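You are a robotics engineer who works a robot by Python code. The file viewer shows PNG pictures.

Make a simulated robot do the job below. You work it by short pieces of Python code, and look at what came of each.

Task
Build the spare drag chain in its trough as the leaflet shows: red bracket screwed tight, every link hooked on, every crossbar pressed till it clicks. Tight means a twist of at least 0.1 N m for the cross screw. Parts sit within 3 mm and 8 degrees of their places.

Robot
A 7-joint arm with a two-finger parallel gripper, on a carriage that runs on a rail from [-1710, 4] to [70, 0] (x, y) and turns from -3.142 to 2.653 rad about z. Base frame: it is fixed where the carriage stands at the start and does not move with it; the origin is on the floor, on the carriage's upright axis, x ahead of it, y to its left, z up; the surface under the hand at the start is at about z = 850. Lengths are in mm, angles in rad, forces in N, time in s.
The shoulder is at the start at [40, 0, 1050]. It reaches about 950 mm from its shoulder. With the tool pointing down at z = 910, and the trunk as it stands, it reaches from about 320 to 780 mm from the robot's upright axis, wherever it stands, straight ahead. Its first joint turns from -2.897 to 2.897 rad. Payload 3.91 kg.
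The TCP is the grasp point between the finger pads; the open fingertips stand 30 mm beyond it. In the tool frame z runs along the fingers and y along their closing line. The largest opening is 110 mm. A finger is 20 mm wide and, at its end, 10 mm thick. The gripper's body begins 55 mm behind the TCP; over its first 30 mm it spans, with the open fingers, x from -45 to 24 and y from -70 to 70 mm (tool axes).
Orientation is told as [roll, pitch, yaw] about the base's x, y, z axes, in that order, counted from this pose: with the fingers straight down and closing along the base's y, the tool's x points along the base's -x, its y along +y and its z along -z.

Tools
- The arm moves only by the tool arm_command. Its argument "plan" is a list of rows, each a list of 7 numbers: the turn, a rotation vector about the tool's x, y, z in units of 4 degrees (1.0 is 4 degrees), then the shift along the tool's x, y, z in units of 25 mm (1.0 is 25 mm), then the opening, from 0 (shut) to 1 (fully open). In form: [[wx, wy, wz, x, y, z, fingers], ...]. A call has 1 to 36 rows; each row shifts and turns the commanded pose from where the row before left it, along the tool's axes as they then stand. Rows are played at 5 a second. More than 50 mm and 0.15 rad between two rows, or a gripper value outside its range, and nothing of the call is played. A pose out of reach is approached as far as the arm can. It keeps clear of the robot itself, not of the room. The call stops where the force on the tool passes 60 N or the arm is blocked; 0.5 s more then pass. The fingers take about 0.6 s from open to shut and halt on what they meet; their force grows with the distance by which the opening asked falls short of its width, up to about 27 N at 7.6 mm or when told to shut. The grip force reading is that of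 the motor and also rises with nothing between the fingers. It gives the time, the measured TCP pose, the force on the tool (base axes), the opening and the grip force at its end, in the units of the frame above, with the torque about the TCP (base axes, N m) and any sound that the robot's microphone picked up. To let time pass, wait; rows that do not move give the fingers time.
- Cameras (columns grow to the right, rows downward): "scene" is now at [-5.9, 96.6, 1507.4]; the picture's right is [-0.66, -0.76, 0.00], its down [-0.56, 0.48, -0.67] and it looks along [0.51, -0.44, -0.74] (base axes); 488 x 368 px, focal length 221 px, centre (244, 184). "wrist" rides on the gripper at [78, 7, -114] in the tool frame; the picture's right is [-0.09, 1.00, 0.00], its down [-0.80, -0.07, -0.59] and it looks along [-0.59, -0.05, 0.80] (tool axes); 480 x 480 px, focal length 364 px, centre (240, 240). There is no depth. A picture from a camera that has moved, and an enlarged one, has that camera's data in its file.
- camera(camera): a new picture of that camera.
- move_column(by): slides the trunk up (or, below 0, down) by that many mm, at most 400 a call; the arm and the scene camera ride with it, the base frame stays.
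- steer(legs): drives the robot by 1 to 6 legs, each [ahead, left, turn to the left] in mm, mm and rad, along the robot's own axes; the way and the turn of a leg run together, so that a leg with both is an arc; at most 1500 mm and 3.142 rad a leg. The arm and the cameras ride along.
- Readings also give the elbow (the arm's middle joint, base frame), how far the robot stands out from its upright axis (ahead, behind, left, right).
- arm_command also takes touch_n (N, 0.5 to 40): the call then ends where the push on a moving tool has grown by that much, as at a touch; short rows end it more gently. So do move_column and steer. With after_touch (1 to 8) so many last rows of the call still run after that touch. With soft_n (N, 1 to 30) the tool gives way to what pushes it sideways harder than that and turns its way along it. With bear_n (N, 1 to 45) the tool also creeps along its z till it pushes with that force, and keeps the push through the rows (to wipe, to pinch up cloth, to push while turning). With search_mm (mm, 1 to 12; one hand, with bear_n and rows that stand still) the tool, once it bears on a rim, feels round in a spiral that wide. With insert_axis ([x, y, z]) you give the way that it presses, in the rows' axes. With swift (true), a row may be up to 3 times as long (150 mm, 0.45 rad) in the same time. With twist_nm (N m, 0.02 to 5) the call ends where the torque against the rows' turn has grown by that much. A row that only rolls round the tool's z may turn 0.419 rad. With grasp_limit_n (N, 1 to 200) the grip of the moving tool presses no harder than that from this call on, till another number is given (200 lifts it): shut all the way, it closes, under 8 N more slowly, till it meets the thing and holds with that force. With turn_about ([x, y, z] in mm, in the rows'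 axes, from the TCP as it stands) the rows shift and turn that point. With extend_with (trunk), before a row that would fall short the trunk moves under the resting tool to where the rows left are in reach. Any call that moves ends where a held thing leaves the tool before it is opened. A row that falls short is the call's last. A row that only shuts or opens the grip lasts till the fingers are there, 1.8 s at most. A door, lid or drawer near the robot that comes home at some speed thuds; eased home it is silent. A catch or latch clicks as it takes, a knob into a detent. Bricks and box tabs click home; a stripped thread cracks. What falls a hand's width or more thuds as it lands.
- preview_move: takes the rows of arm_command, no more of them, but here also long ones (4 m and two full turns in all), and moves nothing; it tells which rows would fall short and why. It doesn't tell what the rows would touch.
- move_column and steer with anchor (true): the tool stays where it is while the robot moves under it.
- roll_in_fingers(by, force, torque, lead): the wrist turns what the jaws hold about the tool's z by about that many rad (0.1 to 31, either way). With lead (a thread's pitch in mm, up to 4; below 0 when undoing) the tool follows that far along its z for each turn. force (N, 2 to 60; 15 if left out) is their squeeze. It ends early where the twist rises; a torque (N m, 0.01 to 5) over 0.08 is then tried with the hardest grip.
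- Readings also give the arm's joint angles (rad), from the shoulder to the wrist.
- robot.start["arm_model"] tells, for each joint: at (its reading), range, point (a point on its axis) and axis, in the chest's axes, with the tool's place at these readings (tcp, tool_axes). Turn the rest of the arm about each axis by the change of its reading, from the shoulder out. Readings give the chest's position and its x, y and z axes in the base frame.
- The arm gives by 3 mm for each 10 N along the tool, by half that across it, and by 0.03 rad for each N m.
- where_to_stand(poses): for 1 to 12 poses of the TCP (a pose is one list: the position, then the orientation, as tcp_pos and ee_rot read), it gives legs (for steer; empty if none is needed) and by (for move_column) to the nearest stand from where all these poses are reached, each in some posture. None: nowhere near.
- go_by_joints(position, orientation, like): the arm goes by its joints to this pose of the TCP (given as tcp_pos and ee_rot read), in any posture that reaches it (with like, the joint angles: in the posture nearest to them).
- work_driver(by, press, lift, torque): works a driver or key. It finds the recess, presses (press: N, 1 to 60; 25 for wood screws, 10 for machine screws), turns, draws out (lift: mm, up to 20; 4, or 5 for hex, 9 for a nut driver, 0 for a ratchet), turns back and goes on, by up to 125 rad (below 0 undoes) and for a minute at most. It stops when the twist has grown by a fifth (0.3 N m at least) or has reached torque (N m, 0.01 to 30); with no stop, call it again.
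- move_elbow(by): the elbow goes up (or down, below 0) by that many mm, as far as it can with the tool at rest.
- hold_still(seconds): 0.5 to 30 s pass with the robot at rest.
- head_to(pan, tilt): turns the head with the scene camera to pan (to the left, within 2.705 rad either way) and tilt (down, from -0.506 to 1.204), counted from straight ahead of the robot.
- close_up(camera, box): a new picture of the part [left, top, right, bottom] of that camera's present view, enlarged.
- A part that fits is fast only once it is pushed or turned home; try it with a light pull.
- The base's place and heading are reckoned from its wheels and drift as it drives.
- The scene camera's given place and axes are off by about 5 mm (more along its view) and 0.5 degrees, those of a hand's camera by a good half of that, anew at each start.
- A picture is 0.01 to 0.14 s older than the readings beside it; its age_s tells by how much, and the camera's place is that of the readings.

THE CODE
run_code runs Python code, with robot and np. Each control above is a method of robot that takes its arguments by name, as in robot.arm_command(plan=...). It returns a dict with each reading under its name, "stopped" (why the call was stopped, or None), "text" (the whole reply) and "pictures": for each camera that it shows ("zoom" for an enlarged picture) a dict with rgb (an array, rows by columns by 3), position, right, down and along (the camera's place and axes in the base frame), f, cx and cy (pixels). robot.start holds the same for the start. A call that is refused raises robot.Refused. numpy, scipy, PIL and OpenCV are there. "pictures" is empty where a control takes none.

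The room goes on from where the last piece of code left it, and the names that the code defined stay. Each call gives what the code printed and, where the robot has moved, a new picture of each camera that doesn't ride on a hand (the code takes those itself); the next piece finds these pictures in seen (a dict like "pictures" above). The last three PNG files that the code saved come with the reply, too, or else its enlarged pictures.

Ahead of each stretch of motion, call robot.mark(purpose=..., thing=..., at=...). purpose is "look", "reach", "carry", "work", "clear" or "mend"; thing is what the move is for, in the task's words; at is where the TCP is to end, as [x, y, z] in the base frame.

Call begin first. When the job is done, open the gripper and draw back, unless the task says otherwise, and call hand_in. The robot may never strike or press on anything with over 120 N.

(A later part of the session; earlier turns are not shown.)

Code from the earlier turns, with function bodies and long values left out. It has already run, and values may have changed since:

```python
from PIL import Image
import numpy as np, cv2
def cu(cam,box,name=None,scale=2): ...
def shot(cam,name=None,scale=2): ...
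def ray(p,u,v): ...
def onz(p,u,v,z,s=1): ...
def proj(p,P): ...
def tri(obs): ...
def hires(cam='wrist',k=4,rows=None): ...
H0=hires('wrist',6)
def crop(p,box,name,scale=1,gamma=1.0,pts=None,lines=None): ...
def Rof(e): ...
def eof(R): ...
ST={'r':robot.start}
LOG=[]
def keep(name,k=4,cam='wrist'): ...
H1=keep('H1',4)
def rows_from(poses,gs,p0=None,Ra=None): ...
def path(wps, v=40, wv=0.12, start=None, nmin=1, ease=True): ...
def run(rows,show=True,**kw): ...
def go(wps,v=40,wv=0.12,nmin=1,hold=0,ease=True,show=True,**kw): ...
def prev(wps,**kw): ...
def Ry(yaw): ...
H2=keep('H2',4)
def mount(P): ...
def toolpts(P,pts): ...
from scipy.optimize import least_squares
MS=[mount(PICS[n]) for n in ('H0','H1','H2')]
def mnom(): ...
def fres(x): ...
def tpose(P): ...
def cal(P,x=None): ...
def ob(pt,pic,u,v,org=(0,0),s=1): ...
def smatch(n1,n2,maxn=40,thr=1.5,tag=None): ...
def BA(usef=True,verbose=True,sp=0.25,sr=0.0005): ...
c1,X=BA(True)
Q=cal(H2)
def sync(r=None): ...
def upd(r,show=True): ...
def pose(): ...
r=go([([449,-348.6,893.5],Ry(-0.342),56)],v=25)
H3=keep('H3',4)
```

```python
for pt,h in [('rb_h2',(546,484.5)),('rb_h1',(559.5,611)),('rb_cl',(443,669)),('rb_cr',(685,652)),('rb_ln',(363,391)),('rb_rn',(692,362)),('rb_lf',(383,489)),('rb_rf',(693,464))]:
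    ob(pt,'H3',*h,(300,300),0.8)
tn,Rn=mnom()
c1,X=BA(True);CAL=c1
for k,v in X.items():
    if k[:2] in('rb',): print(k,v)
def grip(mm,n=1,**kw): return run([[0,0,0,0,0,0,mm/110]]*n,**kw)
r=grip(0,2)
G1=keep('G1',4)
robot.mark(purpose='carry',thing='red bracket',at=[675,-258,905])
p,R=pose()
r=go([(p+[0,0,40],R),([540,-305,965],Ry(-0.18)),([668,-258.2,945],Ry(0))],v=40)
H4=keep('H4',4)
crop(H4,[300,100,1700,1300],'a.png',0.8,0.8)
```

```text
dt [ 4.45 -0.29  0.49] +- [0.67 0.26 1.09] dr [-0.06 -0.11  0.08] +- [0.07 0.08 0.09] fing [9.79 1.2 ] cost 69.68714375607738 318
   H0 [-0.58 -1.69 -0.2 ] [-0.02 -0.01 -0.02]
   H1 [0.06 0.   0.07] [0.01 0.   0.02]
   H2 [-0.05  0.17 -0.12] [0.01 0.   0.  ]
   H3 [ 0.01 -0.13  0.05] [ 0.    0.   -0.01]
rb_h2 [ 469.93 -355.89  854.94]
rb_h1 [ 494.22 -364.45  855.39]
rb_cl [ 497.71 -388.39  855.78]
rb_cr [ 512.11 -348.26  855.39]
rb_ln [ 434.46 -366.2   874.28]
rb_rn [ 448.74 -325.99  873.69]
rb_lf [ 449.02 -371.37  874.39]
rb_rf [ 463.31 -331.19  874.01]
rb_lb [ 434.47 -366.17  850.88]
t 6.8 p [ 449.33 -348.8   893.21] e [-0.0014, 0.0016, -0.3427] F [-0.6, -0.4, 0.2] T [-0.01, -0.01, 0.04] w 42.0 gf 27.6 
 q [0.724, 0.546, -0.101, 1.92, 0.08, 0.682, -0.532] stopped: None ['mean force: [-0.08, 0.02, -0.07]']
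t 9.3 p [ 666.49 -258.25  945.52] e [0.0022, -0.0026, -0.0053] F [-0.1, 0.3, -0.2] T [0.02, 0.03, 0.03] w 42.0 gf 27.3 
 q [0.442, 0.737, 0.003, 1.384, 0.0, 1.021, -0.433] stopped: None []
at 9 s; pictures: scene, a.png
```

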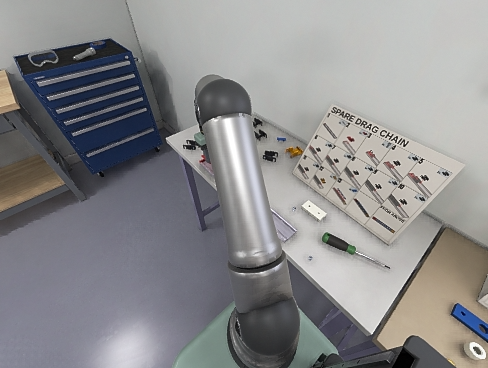

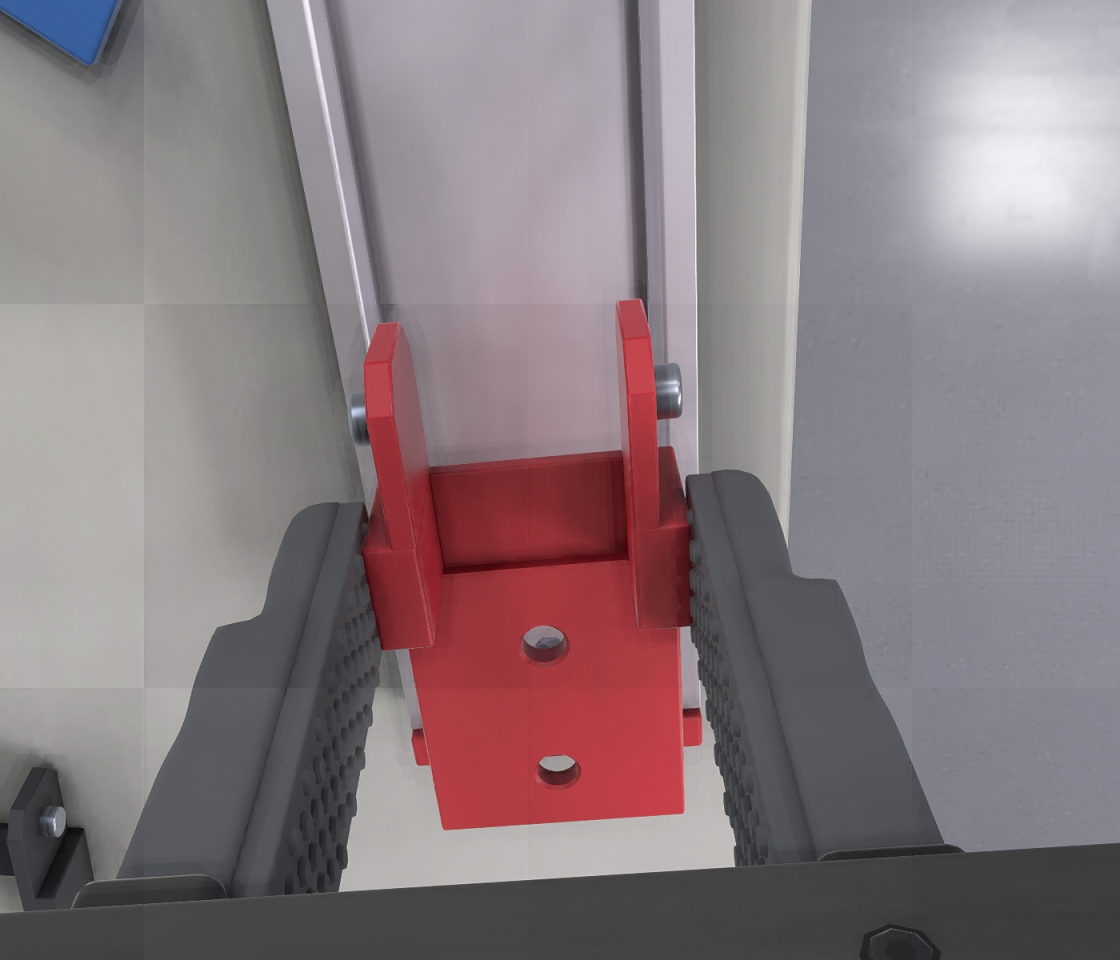

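```python
S4=hires('scene',6)
crop(S4,[1450,680,1950,1080],'a.png',2.2,0.8)
crop(H4,[780,850,1220,1170],'b.png',3,0.9)
```

```text
at 9 s; pictures: a.png, b.png
```

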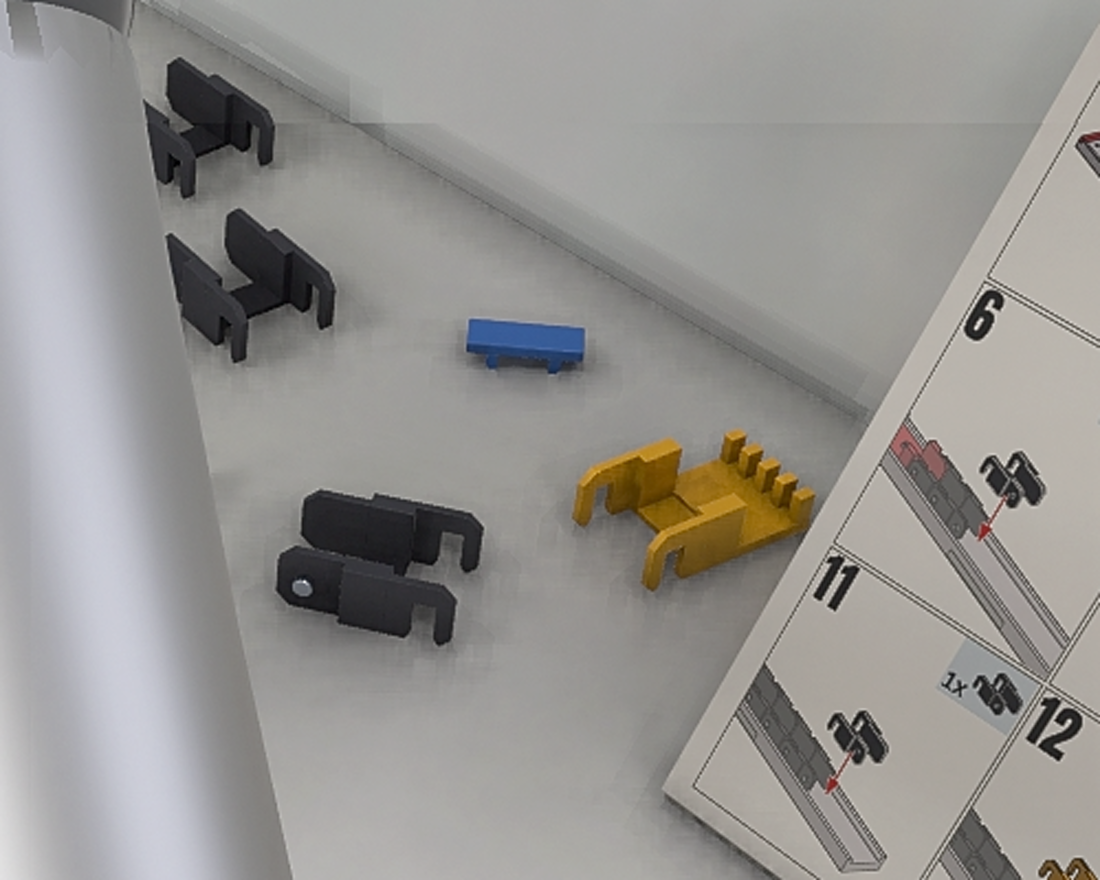

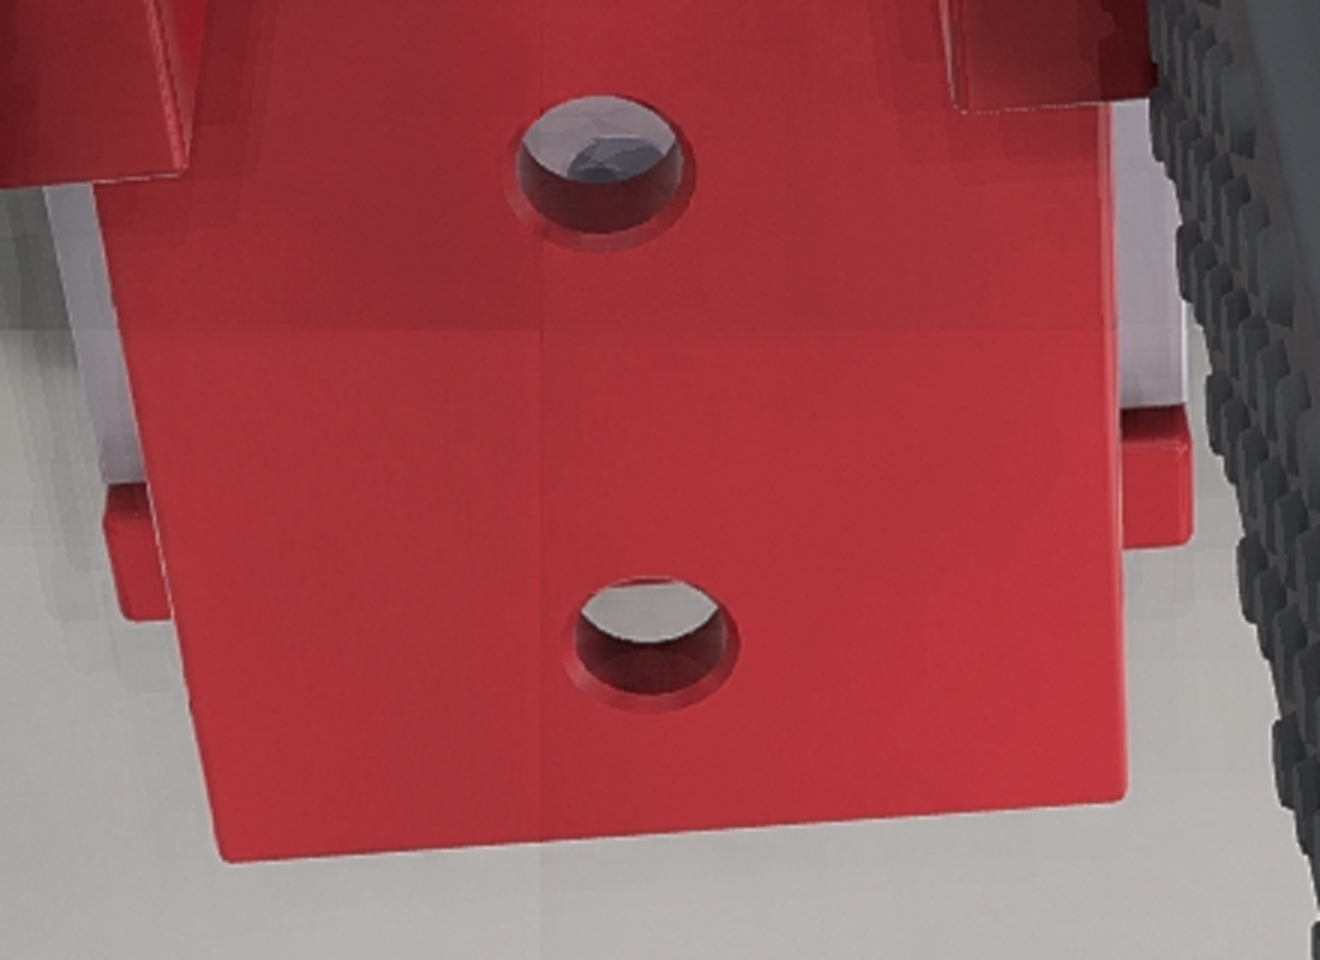

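```python
Q=cal(H4)
f=lambda u,v,z:onz(Q,780+u/3,850+v/3,z)
for z in (869,870,871): print(z,f(107,484,z),f(1186,405,z),'hole near edge',f(617,135,z-8),f(570,178,z-8))
# walls
g=lambda u,v,z:onz(Q,300+u/.8,100+v/.8,z)
print(g(268,0,870),g(348,392,870),g(695,0,870),g(698,360,870))
# bracket in the tool frame
p,R=tpose(H4)
zb=854.9+(p[2]-893.21)
for n,uv in dict(h2=(600,170),h1=(651,643),cl=(222,863),cr=(1127,798)).items(): 
    Pw=f(*uv,zb+0.3); print(n,Pw,R.T@(Pw-p))
```

```text
869 [ 733.13 -288.99  869.  ] [ 733.4  -229.33  869.  ] hole near edge [ 718.01 -259.16  861.  ] [ 720.6  -261.97  861.  ]
870 [ 732.35 -288.79  870.  ] [ 732.62 -229.44  870.  ] hole near edge [ 717.33 -259.12  862.  ] [ 719.91 -261.92  862.  ]
871 [ 731.57 -288.58  871.  ] [ 731.83 -229.56  871.  ] hole near edge [ 716.66 -259.08  863.  ] [ 719.22 -261.86  863.  ]
[ 601.06 -288.75  870.  ] [ 658.92 -288.38  870.  ] [ 606.8 -229.2  870. ] [ 659.03 -229.25  870.  ]
h2 [ 688.29 -258.09  907.51] [-21.7    0.19  38.07]
h1 [ 714.52 -258.07  907.51] [-47.93   0.36  38.14]
cl [ 726.21 -279.39  907.51] [-59.74 -20.9   38.12]
cr [ 726.21 -236.66  907.51] [-59.51  21.83  38.21]
at 9 s; pictures: none, as the robot has not moved
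```

```python
Rb=Rof([-0.001,0.002,-0.006])
robot.mark(purpose='carry',thing='red bracket',at=[672.3,-259.3,904.6])
r=go([([669.8,-259.3,915],Rb)],v=15)
H5=keep('H5',4)
crop(H5,[600,600,1400,1200],'a.png',1.6,0.9)
```

```text
t 10.7 p [ 671.04 -260.42  914.71] e [-0.0027, 0.0031, -0.0055] F [-1.3, -0.3, -0.4] T [-0.04, 0.0, 0.02] w 42.0 gf 26.7 
 q [0.435, 0.787, 0.0, 1.382, -0.005, 0.974, -0.428] stopped: None []
at 11 s; pictures: scene, a.png
```

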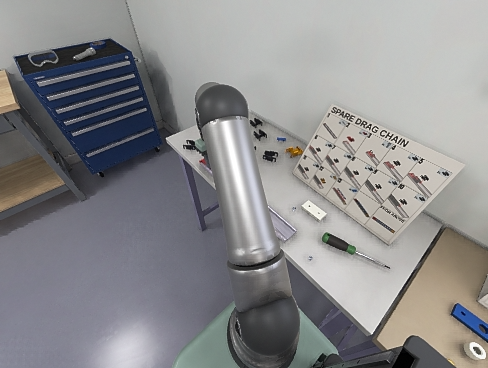

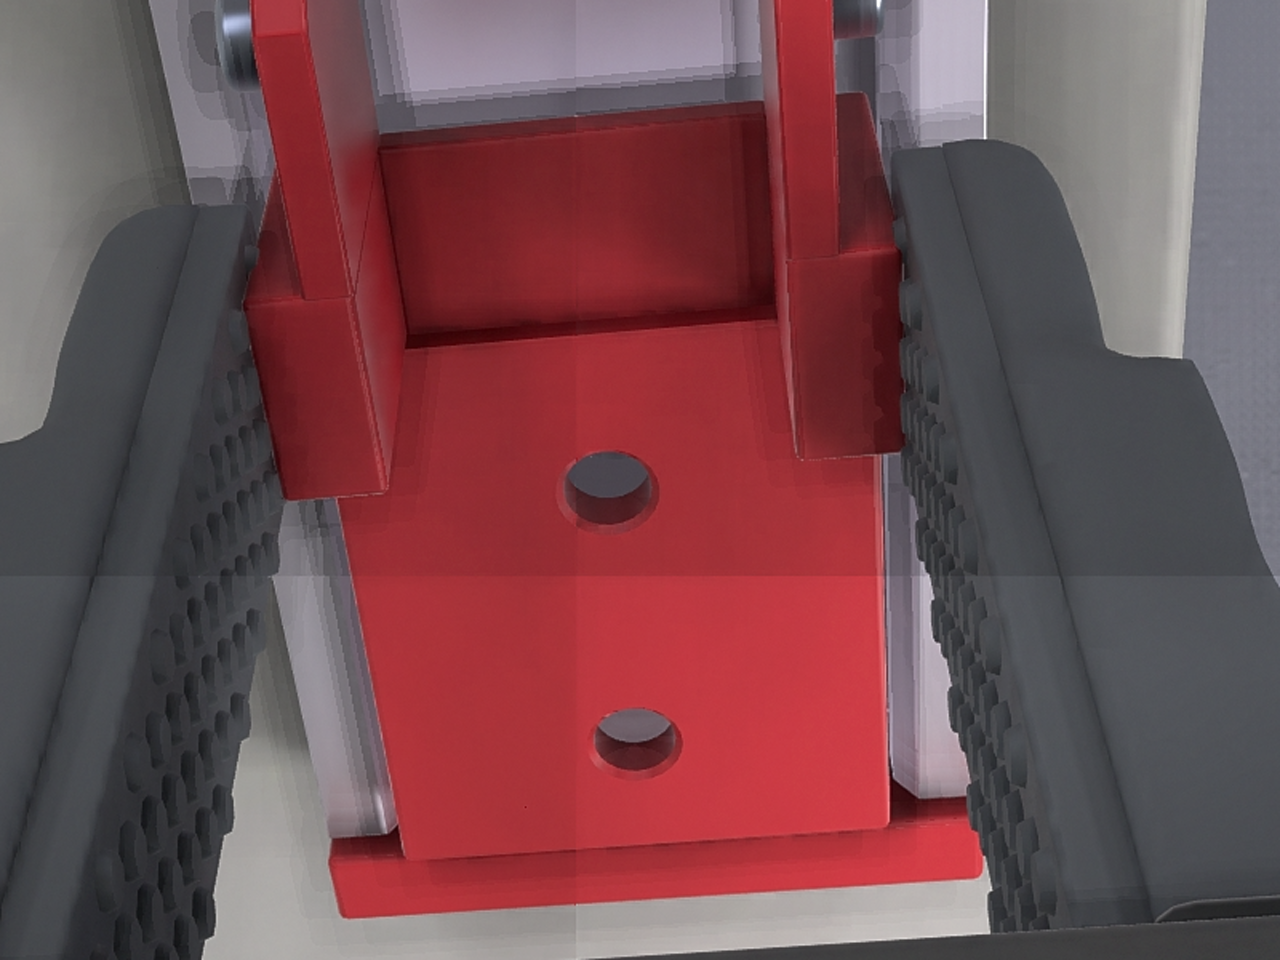

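```python
Q=cal(H5); f=lambda u,v,z:onz(Q,600+u/1.6,600+v/1.6,z)
print(f(331,839,870),f(384,834,870),f(921,799,870),f(155,0,870),f(987,0,870))
print(tri([(Q,600+331/1.6,600+839/1.6),(cal(H4),780+107/3,850+484/3)]))
p,R=pose()
r=go([([671.2,-259.4,908],Rb),([671.2,-259.4,902],Rb)],v=3,ease=False,touch_n=3)
H6=keep('H6',4)
crop(H6,[600,600,1400,1200],'a.png',1.6,0.9)
```

```text
[ 733.25 -289.53  870.  ] [ 733.09 -284.59  870.  ] [ 733.36 -235.53  870.  ] [ 651.92 -289.25  870.  ] [ 657.52 -230.2   870.  ]
(array([ 725.71, -287.34,  878.39]), [0.24, 0.24])
t 12.4 p [ 670.42 -259.16  906.31] e [-0.0039, 0.0032, -0.0056] F [-0.2, 0.3, -0.4] T [0.01, 0.04, 0.01] w 42.0 gf 26.6 
 q [0.433, 0.798, 0.0, 1.389, -0.005, 0.956, -0.426] stopped: stopped in row 5: the force on the tool changed by as much as was asked; the commanded pose now lies on the row's line, as far along as the tool got ["stopped in row 5: the force on the tool changed by as much as was asked; the commanded pose now lies on the row's line, as far along as the tool got"]
at 12 s; pictures: scene, a.png
```

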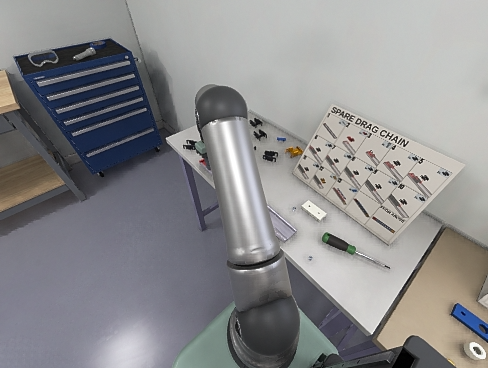

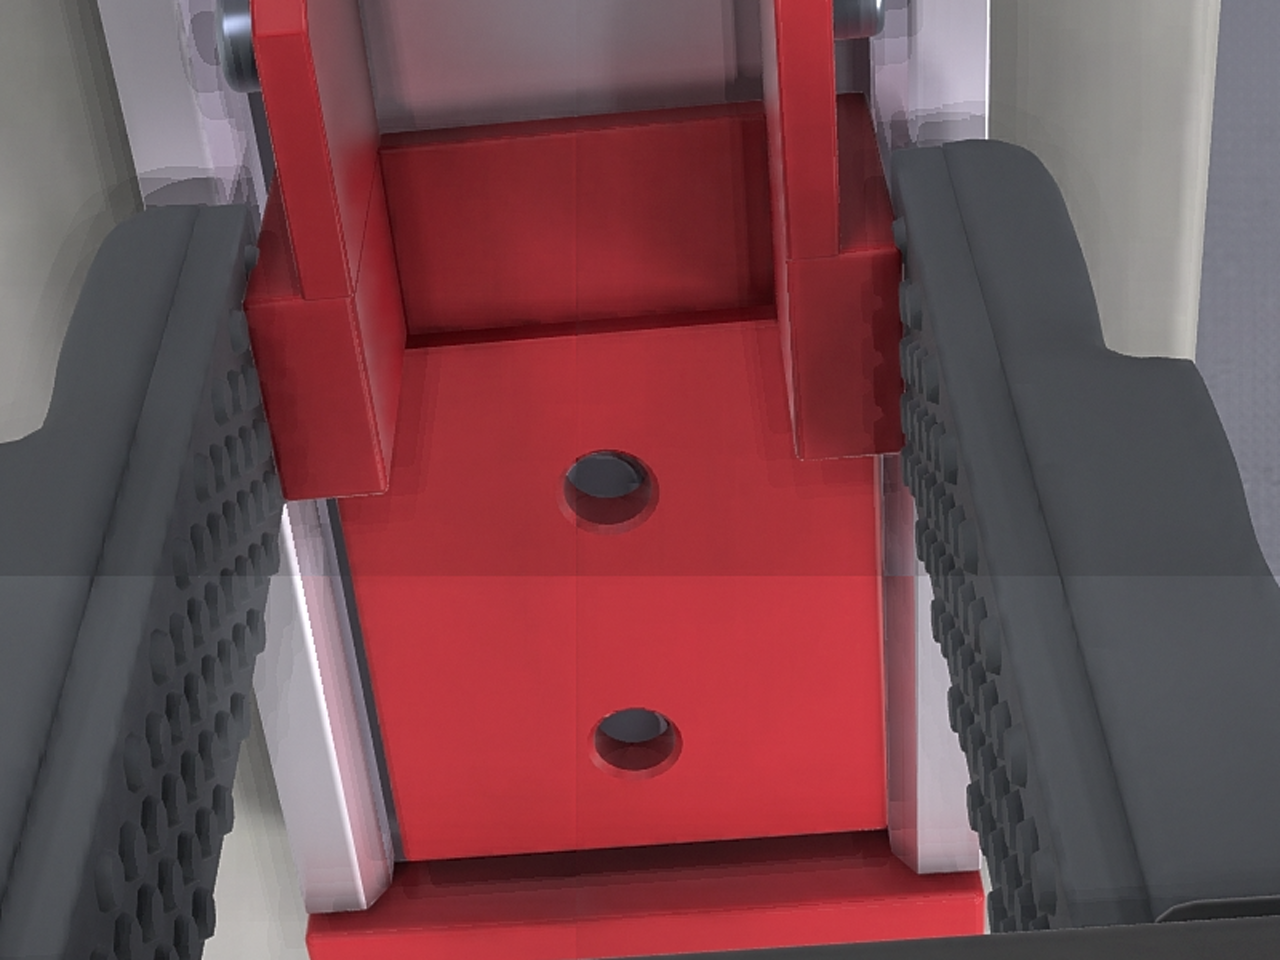

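```python
def zoom(cu_,cv_,half,name=None,scale=2,gamma=1,cam='wrist'):
    p=robot.close_up(camera=cam,box=[cu_-half,cv_-half,cu_+half,cv_+half])['pictures']['zoom']
    p=dict(p)
    if name: crop(p,[0,0,p['rgb'].shape[1],p['rgb'].shape[0]],name,scale,gamma)
    return p
z1=zoom(247,252,36,'a.png',2.5,0.6)
print(z1['f'],z1['cx'],z1['cy'])
```

```text
2428.2 193.3 160.0
at 12 s; pictures: a.png
```

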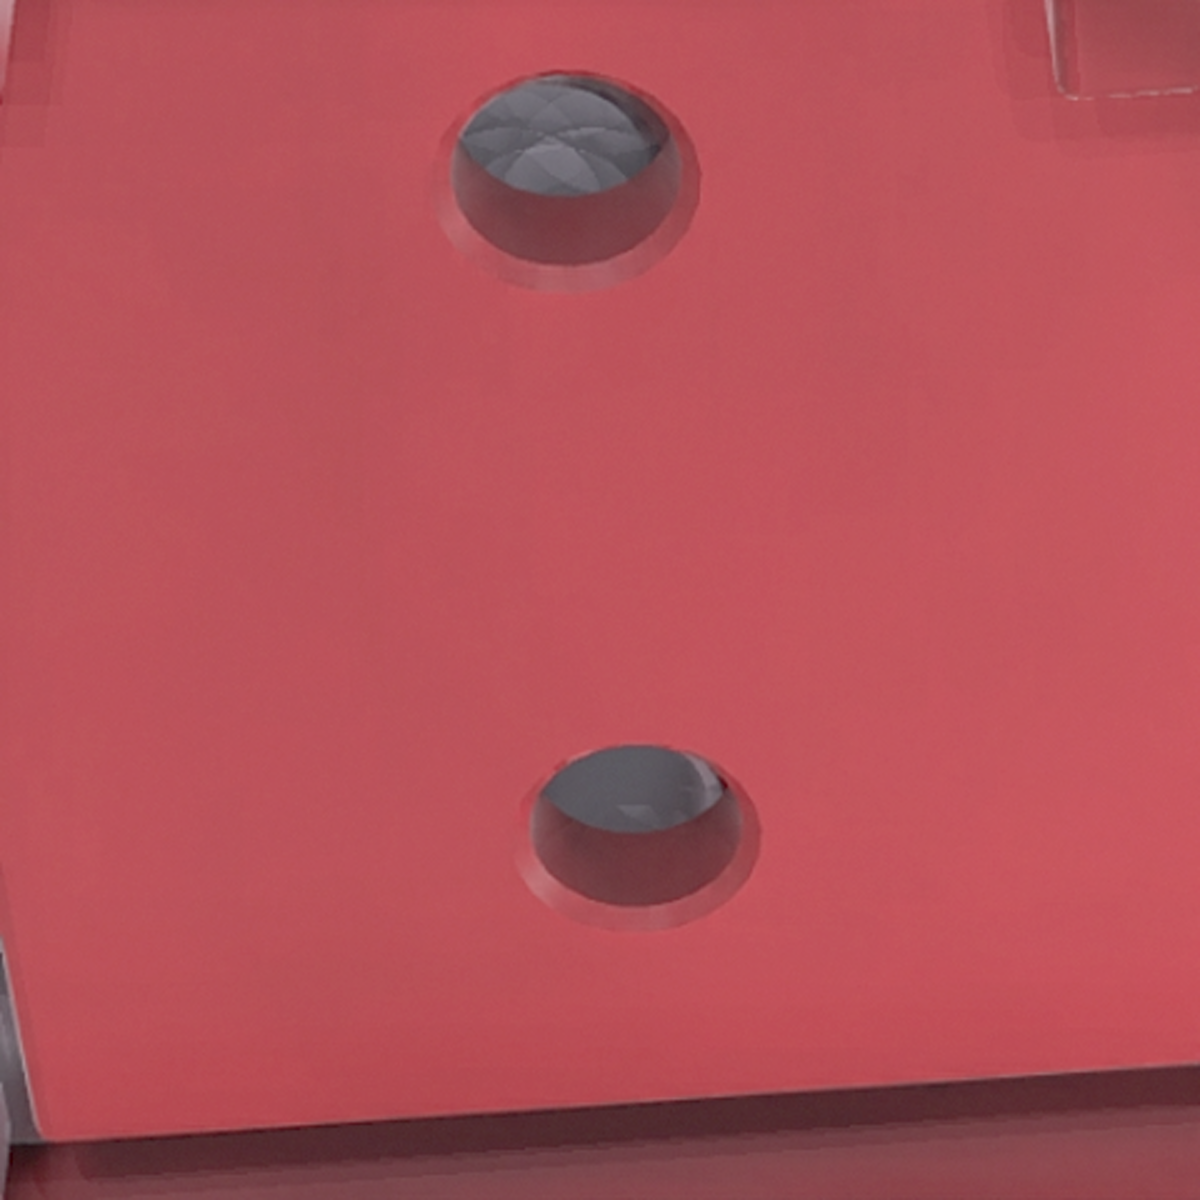

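```python
crop(H6,[760,1060,1260,1220],'a.png',3,0.6)
Q=cal(H6); f=lambda u,v,z:onz(Q,600+u/1.6,600+v/1.6,z)
for z in (871,872): print(f(307,913,z),f(364,909,z),f(919,872,z),f(980,871,z),f(99,0,z),f(989,0,z))
print(f(404,861,868.1),f(887,828,868.1),f(608,491,868.1),f(636,742,868.1))
Z=cal(z1); g=lambda u,v,z:onz(Z,u/2.5,v/2.5,z)
print(g(567,181,868.1),g(638,837,868.1),g(435,185,868.1),g(701,177,868.1),g(453,175,867.6),g(682,170,867.6),'hole edge',g(700,790,864),g(647,150,864))
```

```text
[ 732.73 -289.66  871.  ] [ 732.7  -284.55  871.  ] [ 732.7  -235.59  871.  ] [ 733.07 -230.29  871.  ] [ 647.26 -289.61  871.  ] [ 652.88 -230.18  871.  ]
[ 731.76 -289.4   872.  ] [ 731.74 -284.32  872.  ] [ 731.74 -235.69  872.  ] [ 732.11 -230.43  872.  ] [ 646.87 -289.35  872.  ] [ 652.45 -230.32  872.  ]
[ 729.97 -280.77  868.1 ] [ 729.94 -238.02  868.1 ] [ 692.09 -259.25  868.1 ] [ 718.07 -259.14  868.1 ]
[ 692.18 -259.24  868.1 ] [ 718.27 -259.21  868.1 ] [ 691.95 -263.23  868.1 ] [ 692.41 -255.2   868.1 ] [ 691.97 -262.69  867.6 ] [ 692.44 -255.77  867.6 ] hole edge [ 719.9  -257.19  864.  ] [ 694.03 -256.9   864.  ]
at 12 s; pictures: a.png
```

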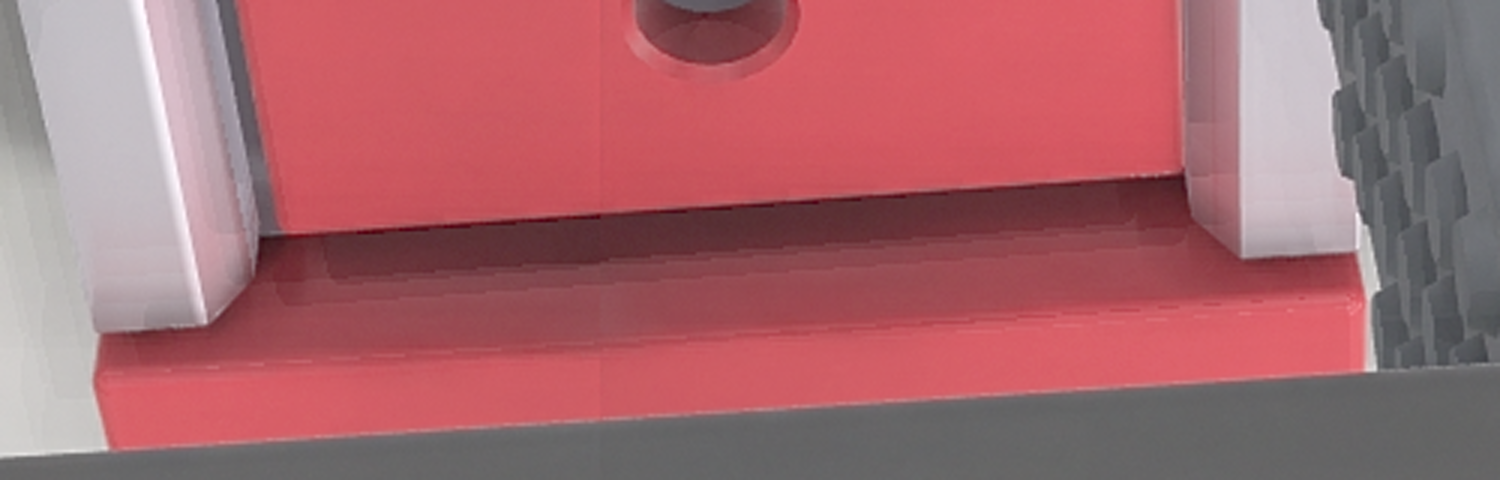

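```python
h=lambda u,v,z:onz(Q,760+u/3,1060+v/3,z)
for z in (863,864): print('floor/stop',h(258,237,z))
for z in (870.5,871,871.5): print('wall/stop',h(97,333,z),h(207,324,z),h(1242,258,z),h(1357,252,z))
im=crop(z1,[160,15,300,125],None,7,0.5); im2=crop(z1,[190,280,330,390],None,7,0.5)
im=np.vstack([im,im2]).astype(float); im=np.clip((im-70)*2.5,0,255).astype(np.uint8)
Image.fromarray(im).save('a.png')
Q4=cal(H4)
for z in (863,864): print([onz(Q4,780+u/3,850+v/3,z) for u,v in [(570,178),(580,150),(617,135),(655,143),(668,155)]])
```

```text
floor/stop [ 734.79 -282.74  863.  ]
floor/stop [ 733.86 -282.54  864.  ]
wall/stop [ 733.29 -289.74  870.5 ] [ 733.18 -284.44  870.5 ] [ 733.37 -235.59  870.5 ] [ 733.48 -230.24  870.5 ]
wall/stop [ 732.81 -289.61  871.  ] [ 732.7  -284.33  871.  ] [ 732.89 -235.64  871.  ] [ 733.   -230.31  871.  ]
wall/stop [ 732.32 -289.48  871.5 ] [ 732.22 -284.22  871.5 ] [ 732.41 -235.69  871.5 ] [ 732.51 -230.38  871.5 ]
[array([ 719.22, -261.86,  863.  ]), array([ 717.44, -261.15,  863.  ]), array([ 716.66, -259.08,  863.  ]), array([ 717.38, -257.08,  863.  ]), array([ 718.23, -256.44,  863.  ])]
[array([ 718.53, -261.81,  864.  ]), array([ 716.76, -261.1 ,  864.  ]), array([ 715.98, -259.04,  864.  ]), array([ 716.7 , -257.05,  864.  ]), array([ 717.55, -256.41,  864.  ])]
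at 12 s; pictures: a.png
```

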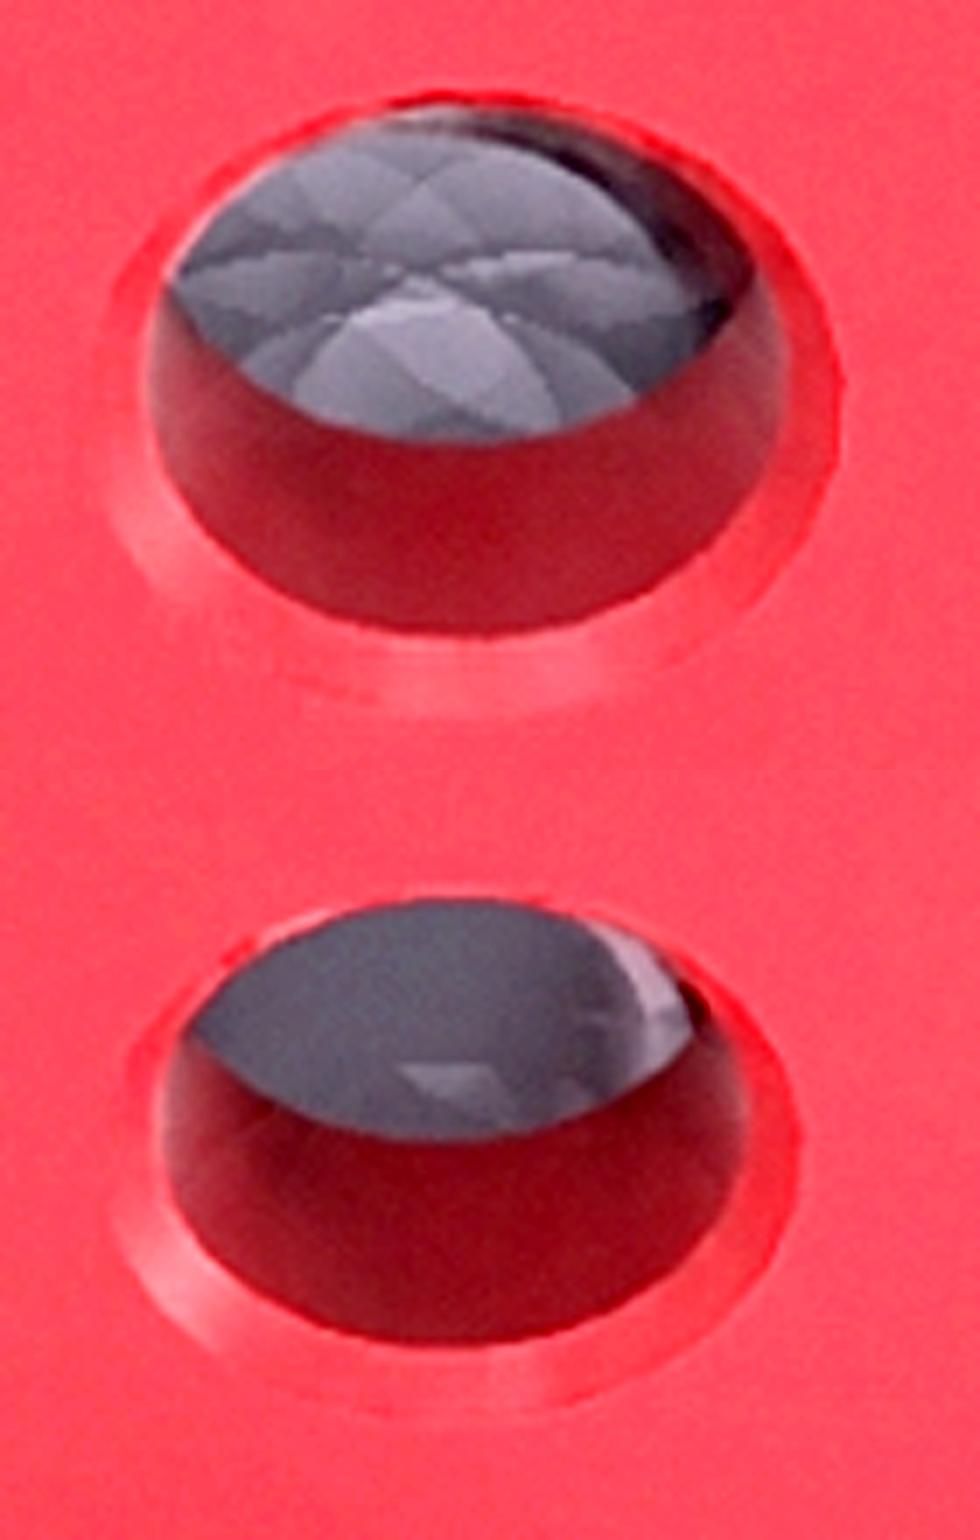

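```python
pp=np.array([onz(Z,160+u/7,15+v/7,864)[:2] for u,v in [(350,142),(440,135),(500,146),(560,175),(640,235),(680,295)]]);print(pp)
s_=least_squares(lambda c:np.linalg.norm(pp-c,axis=1)-2.9,[694,-260]);print(s_.x,s_.fun)
p,R=pose()
r=go([(p+[2.0,-0.65,0.15],R)],nmin=2)
z1=zoom(247,252,36,'a.png',2.5,0.6)
```

```text
[[ 691.41 -260.44]
 [ 691.41 -259.45]
 [ 691.61 -258.81]
 [ 692.05 -258.19]
 [ 692.92 -257.38]
 [ 693.76 -257.  ]]
[ 694.29 -259.91] [ 0.03  0.02 -0.   -0.07 -0.02  0.06]
t 12.9 p [ 672.69 -260.01  904.86] e [-0.0036, 0.0026, -0.0053] F [-0.6, -0.1, 0.1] T [-0.01, 0.02, 0.03] w 42.0 gf 27.1 
 q [0.433, 0.803, 0.0, 1.381, -0.005, 0.96, -0.424] stopped: None []
at 13 s; pictures: scene, a.png
```

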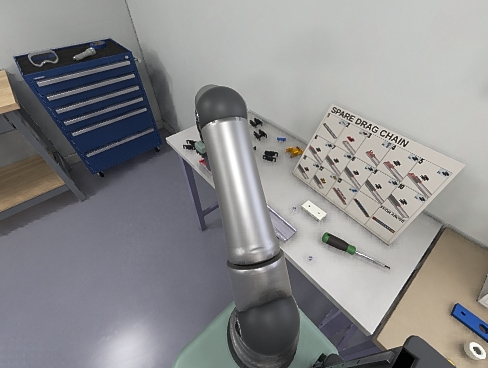

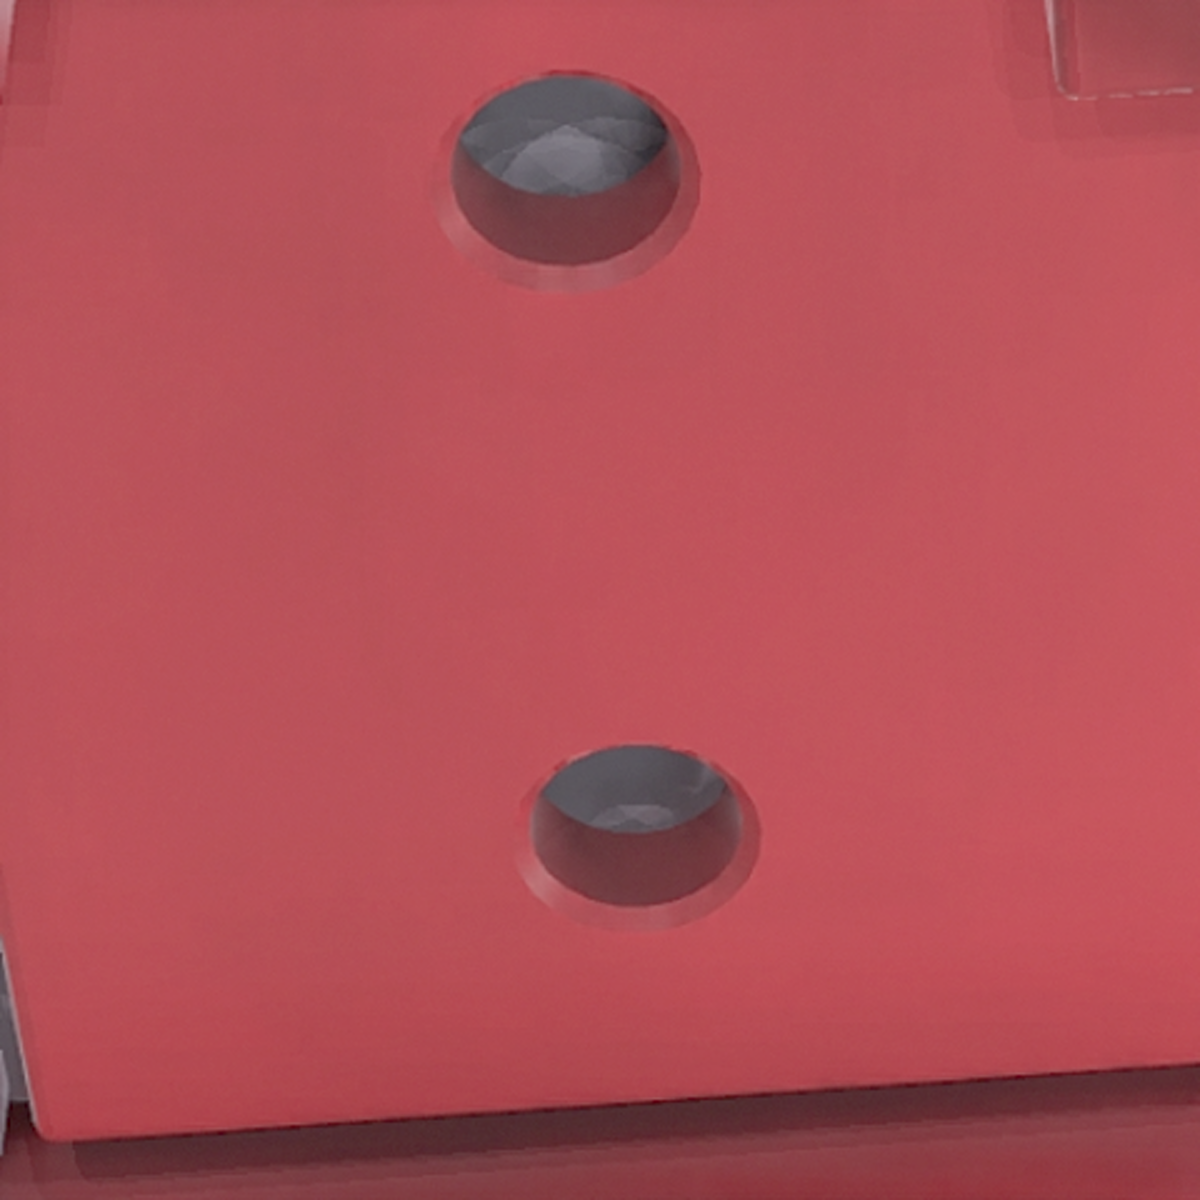

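```python
Z=cal(z1); g=lambda u,v,z:onz(Z,u/2.5,v/2.5,z)
for zf in (862,862.6,863.2): print(zf,g(15,1102,zf),g(40,1141,866.7),g(567,181,866.7),g(638,837,866.7))
H7=keep('H7',4)
crop(H7,[760,1060,1260,1220],'a.png',3,0.6)
im=crop(z1,[160,15,300,125],None,5,0.5); im2=crop(z1,[190,280,330,390],None,5,0.5)
im=np.hstack([im,im2]).astype(float); im=np.clip((im-70)*2.5,0,255).astype(np.uint8)
Image.fromarray(im).save('b.png')
```

```text
862 [ 734.66 -282.94  862.  ] [ 732.21 -281.41  866.7 ] [ 694.45 -260.07  866.7 ] [ 720.54 -260.02  866.7 ]
862.6 [ 734.11 -282.82  862.6 ] [ 732.21 -281.41  866.7 ] [ 694.45 -260.07  866.7 ] [ 720.54 -260.02  866.7 ]
863.2 [ 733.56 -282.7   863.2 ] [ 732.21 -281.41  866.7 ] [ 694.45 -260.07  866.7 ] [ 720.54 -260.02  866.7 ]
at 13 s; pictures: a.png, b.png
```

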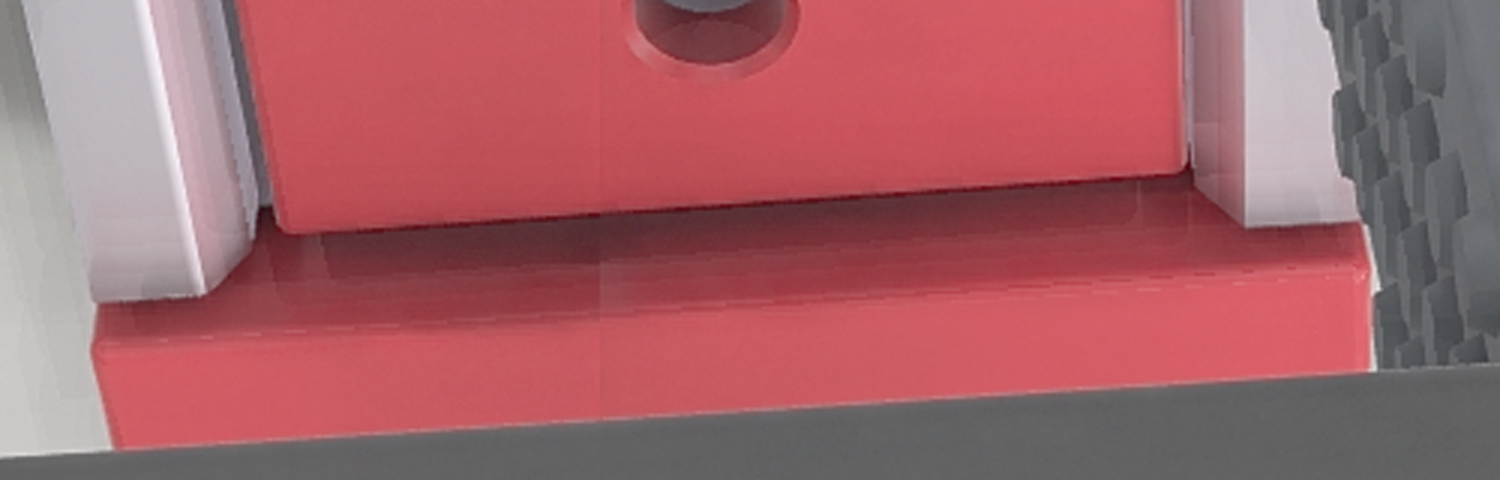

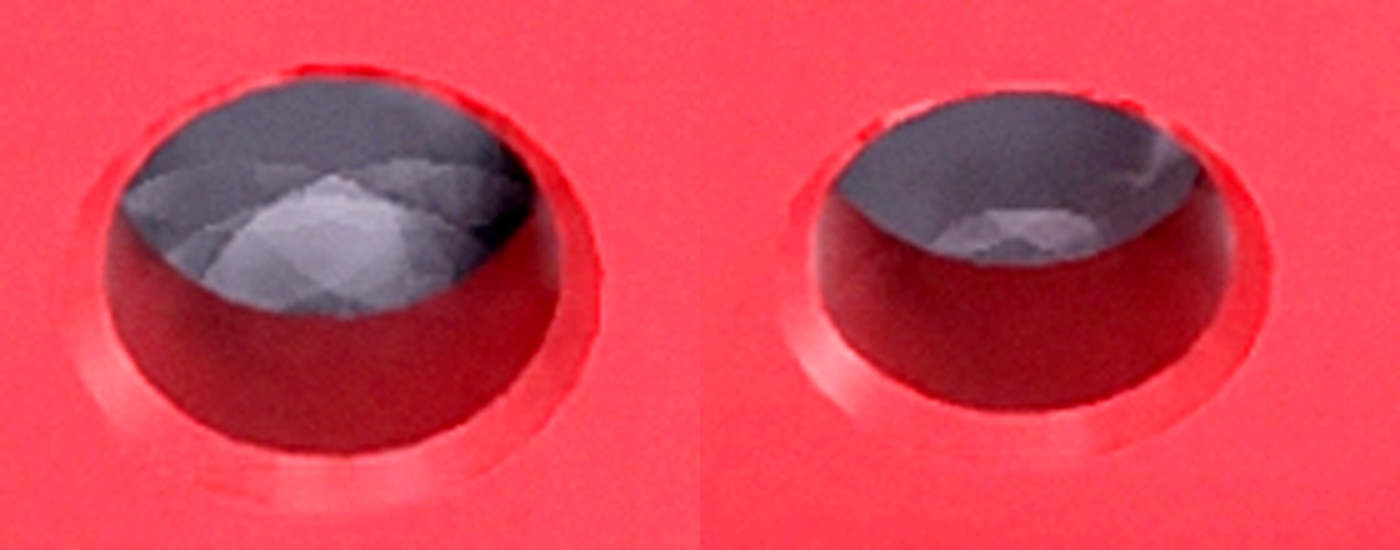

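```python
A=np.array([m[0] for m in MS]);print(A,A.mean(0),A.std(0))
im1=crop(H0,[1760,1190,1880,1310],None,5,1); im2=crop(H1,[1170,560,1270,660],None,6,1);im3=crop(H0,[2410,350,2530,470],None,5,1)
Image.fromarray(np.hstack([im1,im2,im3])).save('a.png')
im1=crop(S4,[1720,1380,1820,1480],None,6,1); im2=crop(S4,[1815,1500,1915,1600],None,6,1)
Image.fromarray(np.hstack([im1,im2])).save('b.png')
```

```text
[[  77.58    7.91 -113.76]
 [  77.18    5.71 -113.76]
 [  76.8     7.21 -113.43]
 [  76.8     7.21 -113.43]
 [  77.78    8.91 -114.47]
 [  77.88    8.88 -114.47]
 [  77.97    8.41 -114.19]
 [  78.29    6.26 -113.71]
 [  78.09    5.75 -114.31]
 [  78.19    7.16 -112.92]] [  77.66    7.34 -113.85] [0.52 1.13 0.48]
at 13 s; pictures: a.png, b.png
```

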